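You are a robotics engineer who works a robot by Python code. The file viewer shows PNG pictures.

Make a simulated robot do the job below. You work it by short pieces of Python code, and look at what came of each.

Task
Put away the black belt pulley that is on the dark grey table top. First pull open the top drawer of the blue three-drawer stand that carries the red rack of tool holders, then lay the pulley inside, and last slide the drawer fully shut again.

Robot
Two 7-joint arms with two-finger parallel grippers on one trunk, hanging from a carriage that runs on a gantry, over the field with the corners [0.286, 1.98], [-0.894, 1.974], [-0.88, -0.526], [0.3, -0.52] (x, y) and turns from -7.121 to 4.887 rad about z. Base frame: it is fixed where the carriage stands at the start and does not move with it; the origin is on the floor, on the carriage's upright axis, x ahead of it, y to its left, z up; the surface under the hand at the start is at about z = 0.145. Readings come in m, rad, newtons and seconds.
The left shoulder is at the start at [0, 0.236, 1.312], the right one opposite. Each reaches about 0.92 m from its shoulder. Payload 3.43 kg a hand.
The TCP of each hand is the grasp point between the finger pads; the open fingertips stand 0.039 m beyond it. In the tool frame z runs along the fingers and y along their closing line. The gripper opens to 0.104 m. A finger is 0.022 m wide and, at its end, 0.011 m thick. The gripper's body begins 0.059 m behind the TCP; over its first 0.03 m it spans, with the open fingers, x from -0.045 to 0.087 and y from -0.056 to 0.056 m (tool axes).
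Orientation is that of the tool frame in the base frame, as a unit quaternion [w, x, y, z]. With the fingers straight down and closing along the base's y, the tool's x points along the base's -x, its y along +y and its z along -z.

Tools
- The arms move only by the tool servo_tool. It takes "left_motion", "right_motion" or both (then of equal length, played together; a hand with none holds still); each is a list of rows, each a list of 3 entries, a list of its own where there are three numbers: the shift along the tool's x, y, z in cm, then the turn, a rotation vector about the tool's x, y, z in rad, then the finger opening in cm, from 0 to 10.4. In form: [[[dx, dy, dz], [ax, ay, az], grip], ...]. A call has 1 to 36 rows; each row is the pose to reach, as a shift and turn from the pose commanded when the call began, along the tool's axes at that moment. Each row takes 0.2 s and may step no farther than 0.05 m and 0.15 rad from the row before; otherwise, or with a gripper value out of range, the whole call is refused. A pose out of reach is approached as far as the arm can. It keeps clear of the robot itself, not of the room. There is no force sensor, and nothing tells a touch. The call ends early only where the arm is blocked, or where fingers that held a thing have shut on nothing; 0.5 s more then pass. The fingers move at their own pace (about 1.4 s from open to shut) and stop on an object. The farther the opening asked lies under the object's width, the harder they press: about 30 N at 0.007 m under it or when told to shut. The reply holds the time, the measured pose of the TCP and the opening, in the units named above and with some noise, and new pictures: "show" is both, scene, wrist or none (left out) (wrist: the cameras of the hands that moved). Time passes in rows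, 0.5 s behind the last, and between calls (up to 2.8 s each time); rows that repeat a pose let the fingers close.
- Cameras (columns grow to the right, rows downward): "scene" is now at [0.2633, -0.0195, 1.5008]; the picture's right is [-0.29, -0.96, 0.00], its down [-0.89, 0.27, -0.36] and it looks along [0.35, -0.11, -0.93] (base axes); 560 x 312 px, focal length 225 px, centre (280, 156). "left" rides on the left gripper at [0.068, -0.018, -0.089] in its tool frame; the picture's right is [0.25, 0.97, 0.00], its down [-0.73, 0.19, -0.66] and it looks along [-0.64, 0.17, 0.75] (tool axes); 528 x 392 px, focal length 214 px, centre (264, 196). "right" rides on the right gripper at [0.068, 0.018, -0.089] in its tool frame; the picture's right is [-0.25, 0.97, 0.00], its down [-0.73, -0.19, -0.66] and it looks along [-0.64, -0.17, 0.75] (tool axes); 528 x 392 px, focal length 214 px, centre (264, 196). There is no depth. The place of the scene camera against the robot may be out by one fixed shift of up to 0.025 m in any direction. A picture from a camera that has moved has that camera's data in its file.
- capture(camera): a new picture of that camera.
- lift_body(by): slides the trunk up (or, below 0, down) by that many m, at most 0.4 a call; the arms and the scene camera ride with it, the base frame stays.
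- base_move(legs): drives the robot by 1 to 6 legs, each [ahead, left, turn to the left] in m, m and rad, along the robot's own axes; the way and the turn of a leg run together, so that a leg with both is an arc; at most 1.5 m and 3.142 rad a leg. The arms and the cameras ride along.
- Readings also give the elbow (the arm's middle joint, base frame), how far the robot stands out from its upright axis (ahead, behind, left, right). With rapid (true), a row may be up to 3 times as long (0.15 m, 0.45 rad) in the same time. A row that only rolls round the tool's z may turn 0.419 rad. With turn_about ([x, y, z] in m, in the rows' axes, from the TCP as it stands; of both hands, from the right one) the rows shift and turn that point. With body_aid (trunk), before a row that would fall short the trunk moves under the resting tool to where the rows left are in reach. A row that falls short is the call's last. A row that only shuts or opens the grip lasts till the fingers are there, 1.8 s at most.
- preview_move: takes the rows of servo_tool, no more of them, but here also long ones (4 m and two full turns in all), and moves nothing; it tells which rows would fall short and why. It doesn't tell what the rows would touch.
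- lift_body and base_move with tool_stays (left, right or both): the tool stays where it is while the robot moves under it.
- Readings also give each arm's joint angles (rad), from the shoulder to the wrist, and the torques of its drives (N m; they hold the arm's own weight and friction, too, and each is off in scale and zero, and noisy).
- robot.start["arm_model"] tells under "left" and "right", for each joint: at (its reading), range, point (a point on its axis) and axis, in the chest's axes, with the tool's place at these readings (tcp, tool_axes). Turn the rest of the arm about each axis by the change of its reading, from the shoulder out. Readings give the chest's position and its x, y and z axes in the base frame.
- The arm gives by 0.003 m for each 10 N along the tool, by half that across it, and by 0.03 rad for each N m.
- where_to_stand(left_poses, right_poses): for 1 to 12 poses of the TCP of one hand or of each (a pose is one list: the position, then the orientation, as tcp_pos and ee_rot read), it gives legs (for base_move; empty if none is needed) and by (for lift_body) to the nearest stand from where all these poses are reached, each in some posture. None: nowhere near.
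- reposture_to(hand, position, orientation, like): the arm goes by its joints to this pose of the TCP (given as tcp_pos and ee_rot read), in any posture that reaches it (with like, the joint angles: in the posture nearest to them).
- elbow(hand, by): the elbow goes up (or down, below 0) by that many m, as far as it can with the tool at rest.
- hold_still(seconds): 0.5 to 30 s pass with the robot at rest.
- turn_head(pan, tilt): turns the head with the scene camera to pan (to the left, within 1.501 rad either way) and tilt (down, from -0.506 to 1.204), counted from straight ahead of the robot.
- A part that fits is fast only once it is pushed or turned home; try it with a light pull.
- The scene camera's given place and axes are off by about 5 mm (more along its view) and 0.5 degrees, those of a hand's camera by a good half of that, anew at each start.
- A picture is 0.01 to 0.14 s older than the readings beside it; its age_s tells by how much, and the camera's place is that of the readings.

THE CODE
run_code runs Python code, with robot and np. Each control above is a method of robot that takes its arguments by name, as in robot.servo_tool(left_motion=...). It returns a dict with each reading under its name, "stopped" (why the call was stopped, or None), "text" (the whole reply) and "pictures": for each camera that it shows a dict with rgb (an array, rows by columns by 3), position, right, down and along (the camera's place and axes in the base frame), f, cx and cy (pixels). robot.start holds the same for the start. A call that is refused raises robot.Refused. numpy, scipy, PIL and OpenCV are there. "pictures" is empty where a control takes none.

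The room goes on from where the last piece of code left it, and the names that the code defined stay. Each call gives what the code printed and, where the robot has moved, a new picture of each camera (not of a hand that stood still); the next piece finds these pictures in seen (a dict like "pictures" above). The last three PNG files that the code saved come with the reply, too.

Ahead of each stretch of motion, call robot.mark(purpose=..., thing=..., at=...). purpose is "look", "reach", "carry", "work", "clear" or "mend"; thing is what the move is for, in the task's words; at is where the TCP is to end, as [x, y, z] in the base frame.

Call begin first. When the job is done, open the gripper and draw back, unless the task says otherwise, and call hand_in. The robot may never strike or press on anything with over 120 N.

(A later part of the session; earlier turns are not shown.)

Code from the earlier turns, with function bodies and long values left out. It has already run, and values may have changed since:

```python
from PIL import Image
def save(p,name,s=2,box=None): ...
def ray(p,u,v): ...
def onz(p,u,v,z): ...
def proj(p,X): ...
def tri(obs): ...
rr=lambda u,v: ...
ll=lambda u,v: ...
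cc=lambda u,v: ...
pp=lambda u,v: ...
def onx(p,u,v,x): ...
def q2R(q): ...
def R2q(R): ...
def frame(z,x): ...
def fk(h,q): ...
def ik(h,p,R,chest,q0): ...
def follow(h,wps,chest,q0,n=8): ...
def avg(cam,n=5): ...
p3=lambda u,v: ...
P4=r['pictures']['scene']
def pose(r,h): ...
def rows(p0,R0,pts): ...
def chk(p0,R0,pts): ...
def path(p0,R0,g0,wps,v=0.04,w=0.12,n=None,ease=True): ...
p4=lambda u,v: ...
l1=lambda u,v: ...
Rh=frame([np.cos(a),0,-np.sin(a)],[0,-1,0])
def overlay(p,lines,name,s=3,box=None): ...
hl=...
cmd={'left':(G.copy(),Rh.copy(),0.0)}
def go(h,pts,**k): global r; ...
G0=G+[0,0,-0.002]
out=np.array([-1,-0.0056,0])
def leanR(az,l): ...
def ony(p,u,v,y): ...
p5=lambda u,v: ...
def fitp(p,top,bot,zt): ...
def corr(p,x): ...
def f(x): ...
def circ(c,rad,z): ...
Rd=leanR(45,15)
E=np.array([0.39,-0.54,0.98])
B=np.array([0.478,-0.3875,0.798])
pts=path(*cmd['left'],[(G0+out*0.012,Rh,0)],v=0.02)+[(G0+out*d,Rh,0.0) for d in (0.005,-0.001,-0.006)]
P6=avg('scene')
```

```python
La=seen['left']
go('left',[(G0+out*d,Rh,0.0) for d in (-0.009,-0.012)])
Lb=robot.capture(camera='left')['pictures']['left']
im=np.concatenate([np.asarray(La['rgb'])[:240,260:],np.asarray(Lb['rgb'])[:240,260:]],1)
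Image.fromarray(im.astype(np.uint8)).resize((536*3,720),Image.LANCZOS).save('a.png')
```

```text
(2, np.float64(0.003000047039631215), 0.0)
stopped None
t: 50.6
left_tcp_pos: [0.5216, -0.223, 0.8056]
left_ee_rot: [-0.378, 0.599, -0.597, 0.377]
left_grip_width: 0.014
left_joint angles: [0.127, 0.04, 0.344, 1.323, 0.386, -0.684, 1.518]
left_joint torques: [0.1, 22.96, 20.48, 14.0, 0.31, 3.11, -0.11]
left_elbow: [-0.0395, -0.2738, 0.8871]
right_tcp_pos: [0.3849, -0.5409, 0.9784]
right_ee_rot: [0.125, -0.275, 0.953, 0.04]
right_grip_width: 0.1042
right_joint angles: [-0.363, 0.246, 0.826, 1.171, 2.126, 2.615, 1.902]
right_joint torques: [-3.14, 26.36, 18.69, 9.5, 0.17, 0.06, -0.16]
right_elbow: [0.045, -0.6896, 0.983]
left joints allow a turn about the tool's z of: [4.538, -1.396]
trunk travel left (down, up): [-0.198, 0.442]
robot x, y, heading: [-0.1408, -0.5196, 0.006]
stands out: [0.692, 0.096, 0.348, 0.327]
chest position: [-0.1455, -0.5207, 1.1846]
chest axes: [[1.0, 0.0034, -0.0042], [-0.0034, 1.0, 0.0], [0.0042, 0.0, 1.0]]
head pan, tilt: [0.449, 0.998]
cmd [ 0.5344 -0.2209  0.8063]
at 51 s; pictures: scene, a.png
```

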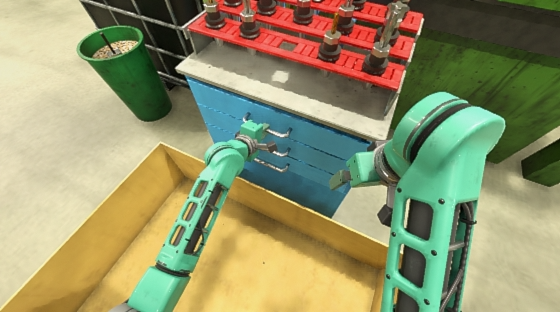

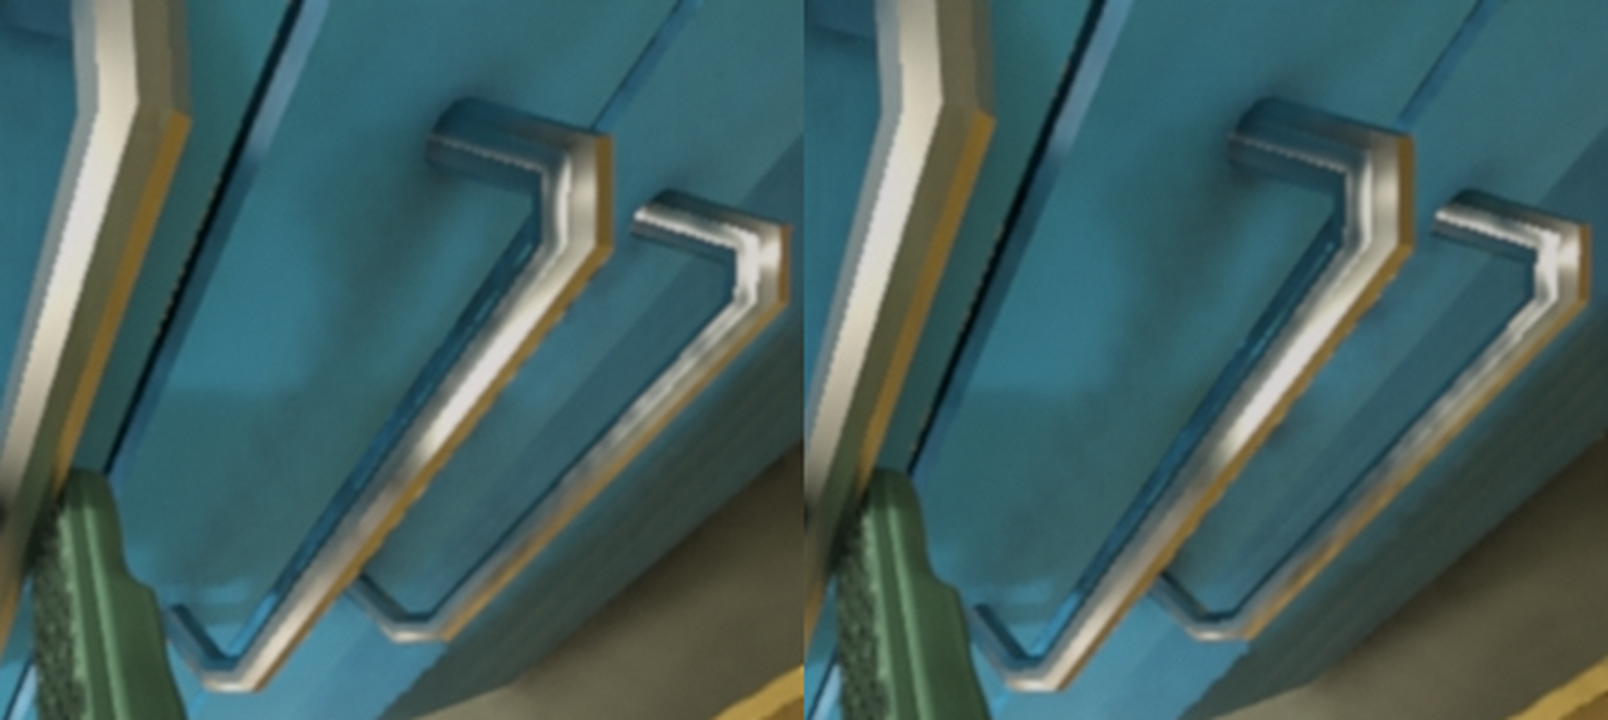

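```python
Z=G0-Rh[:,2]*0.15
robot.mark(purpose="clear", thing="handle of the top drawer", at=Z.tolist())
Q=G0+out*-0.002
pts=[(Q,Rh,0.0),(Q,Rh,3.2)]+path(Q,Rh,3.2,[(G0-Rh[:,2]*0.045,Rh,3.6),(Z,Rh,8.0)],v=0.03)
go('left',pts)
P7=avg('scene');save(P7,'a.png',2.5)
L7=robot.capture(camera='left')['pictures']['left'];overlay(L7,hl,'b.png',4,(150,0,480,290))
save(robot.capture(camera='right')['pictures']['right'],'c.png',5,(170,50,400,250))
```

```text
(9, np.float64(0.028115315782172128), 0.0)
stopped None
t: 54.1
left_tcp_pos: [0.3896, -0.2244, 0.8686]
left_ee_rot: [0.381, -0.596, 0.597, -0.378]
left_grip_width: 0.0803
left_joint angles: [0.176, -0.459, 0.492, 1.852, 0.463, -0.897, 1.564]
left_joint torques: [1.73, 7.87, 13.22, 11.69, 0.1, 1.3, -0.04]
left_elbow: [-0.1661, -0.291, 0.8777]
right_tcp_pos: [0.3913, -0.5419, 0.9825]
right_ee_rot: [0.127, -0.274, 0.953, 0.039]
right_grip_width: 0.1042
right_joint angles: [-0.363, 0.246, 0.826, 1.169, 2.124, 2.615, 1.902]
right_joint torques: [-3.31, 26.57, 18.17, 9.27, 0.11, 0.11, -0.17]
right_elbow: [0.0469, -0.6864, 0.9846]
left joints allow a turn about the tool's z of: [4.538, -1.396]
trunk travel left (down, up): [-0.198, 0.442]
robot x, y, heading: [-0.1406, -0.5196, 0.006]
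stands out: [0.583, 0.148, 0.349, 0.327]
chest position: [-0.1399, -0.5214, 1.184]
chest axes: [[1.0, 0.003, -0.0001], [-0.003, 1.0, 0.0], [0.0001, 0.0, 1.0]]
head pan, tilt: [0.449, 0.998]
cmd [ 0.3865 -0.221   0.8697]
at 54 s; pictures: scene, right, left, a.png, b.png, c.png
```

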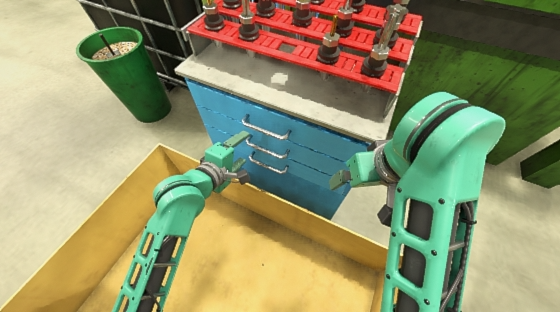

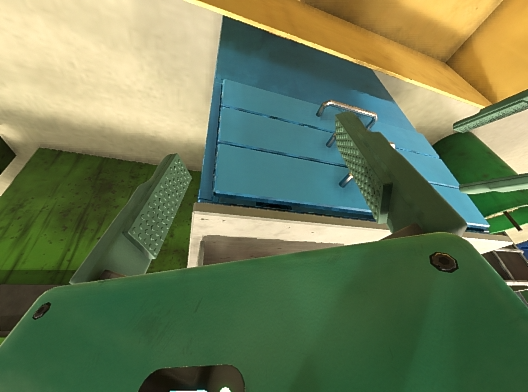

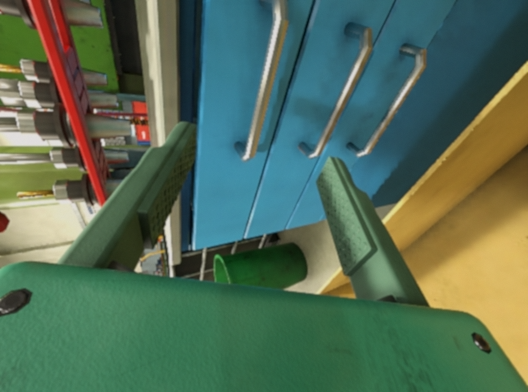

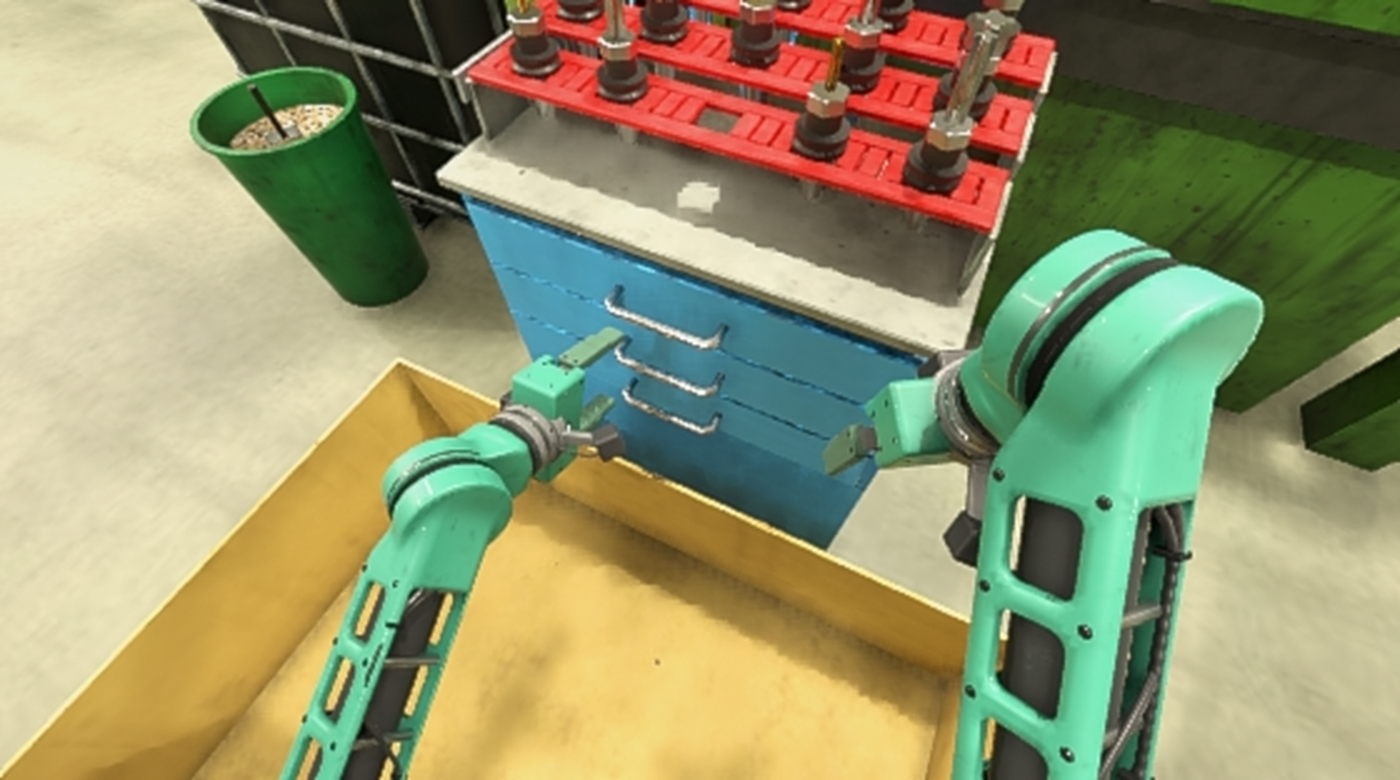

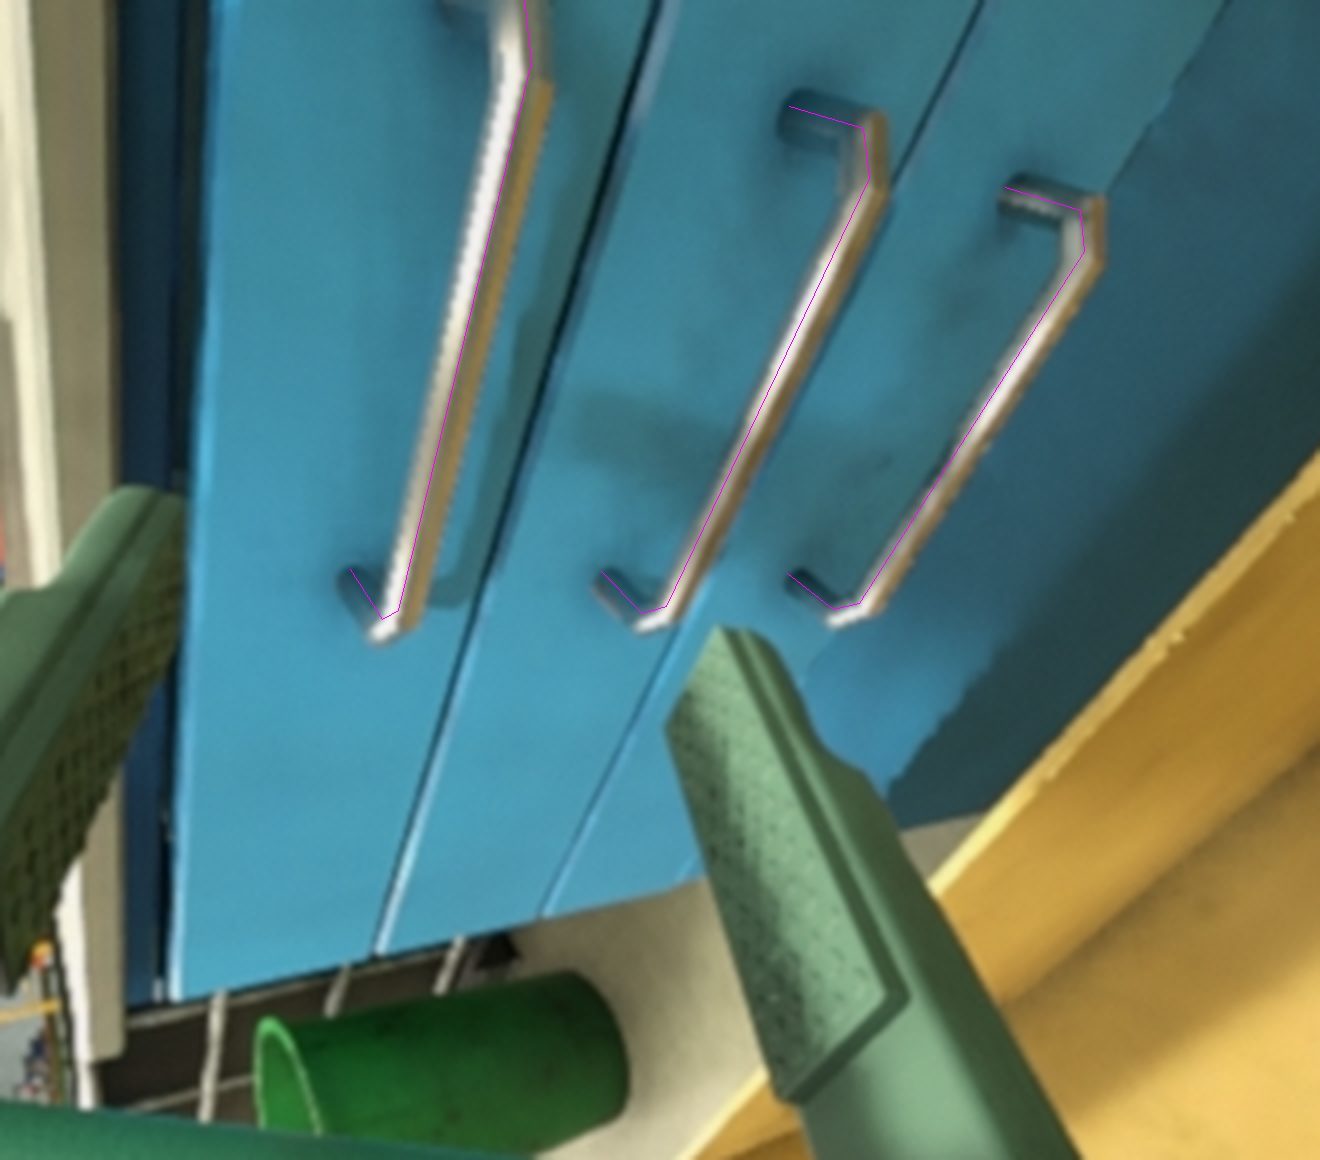

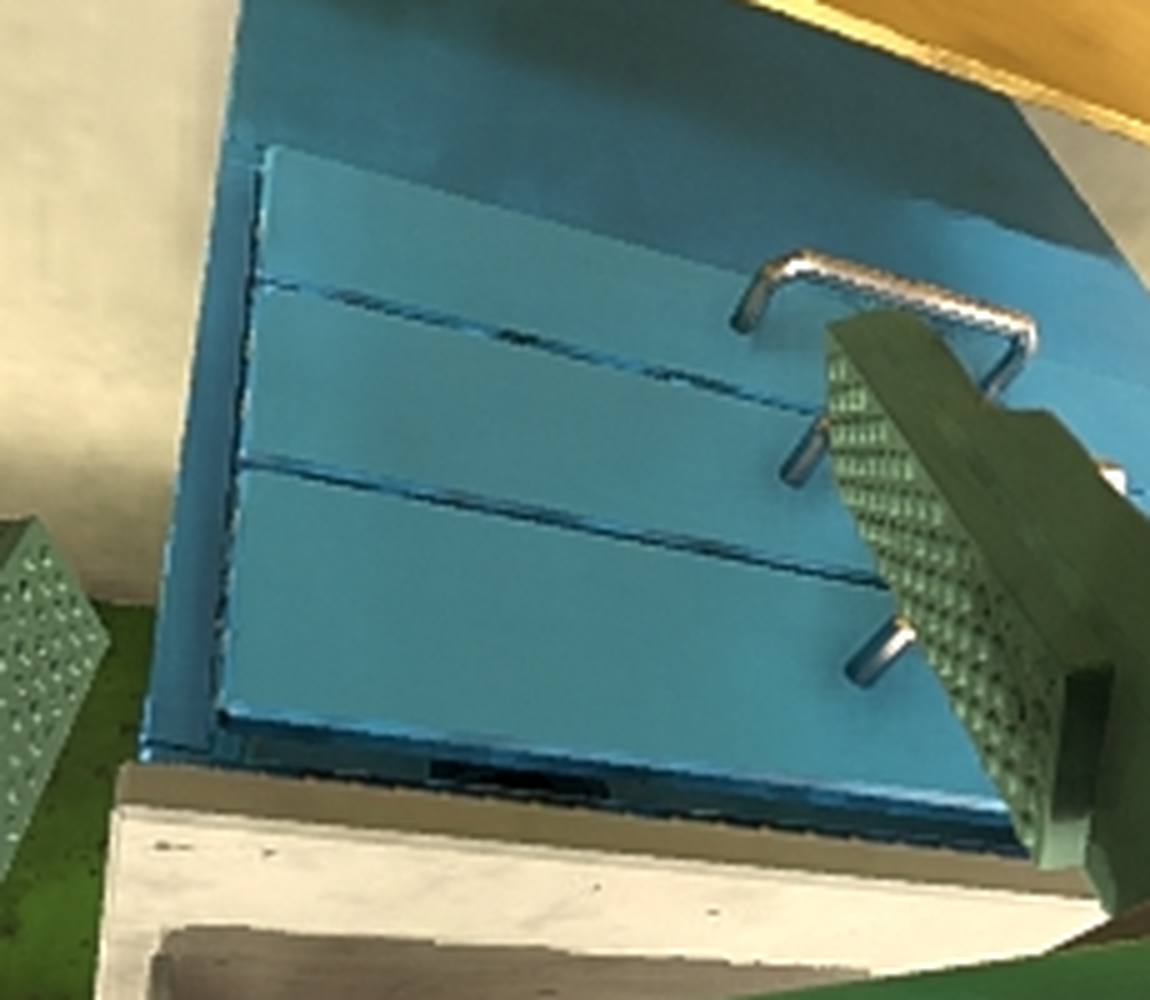

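Request:
hand_in()

```text
Handed in.
```

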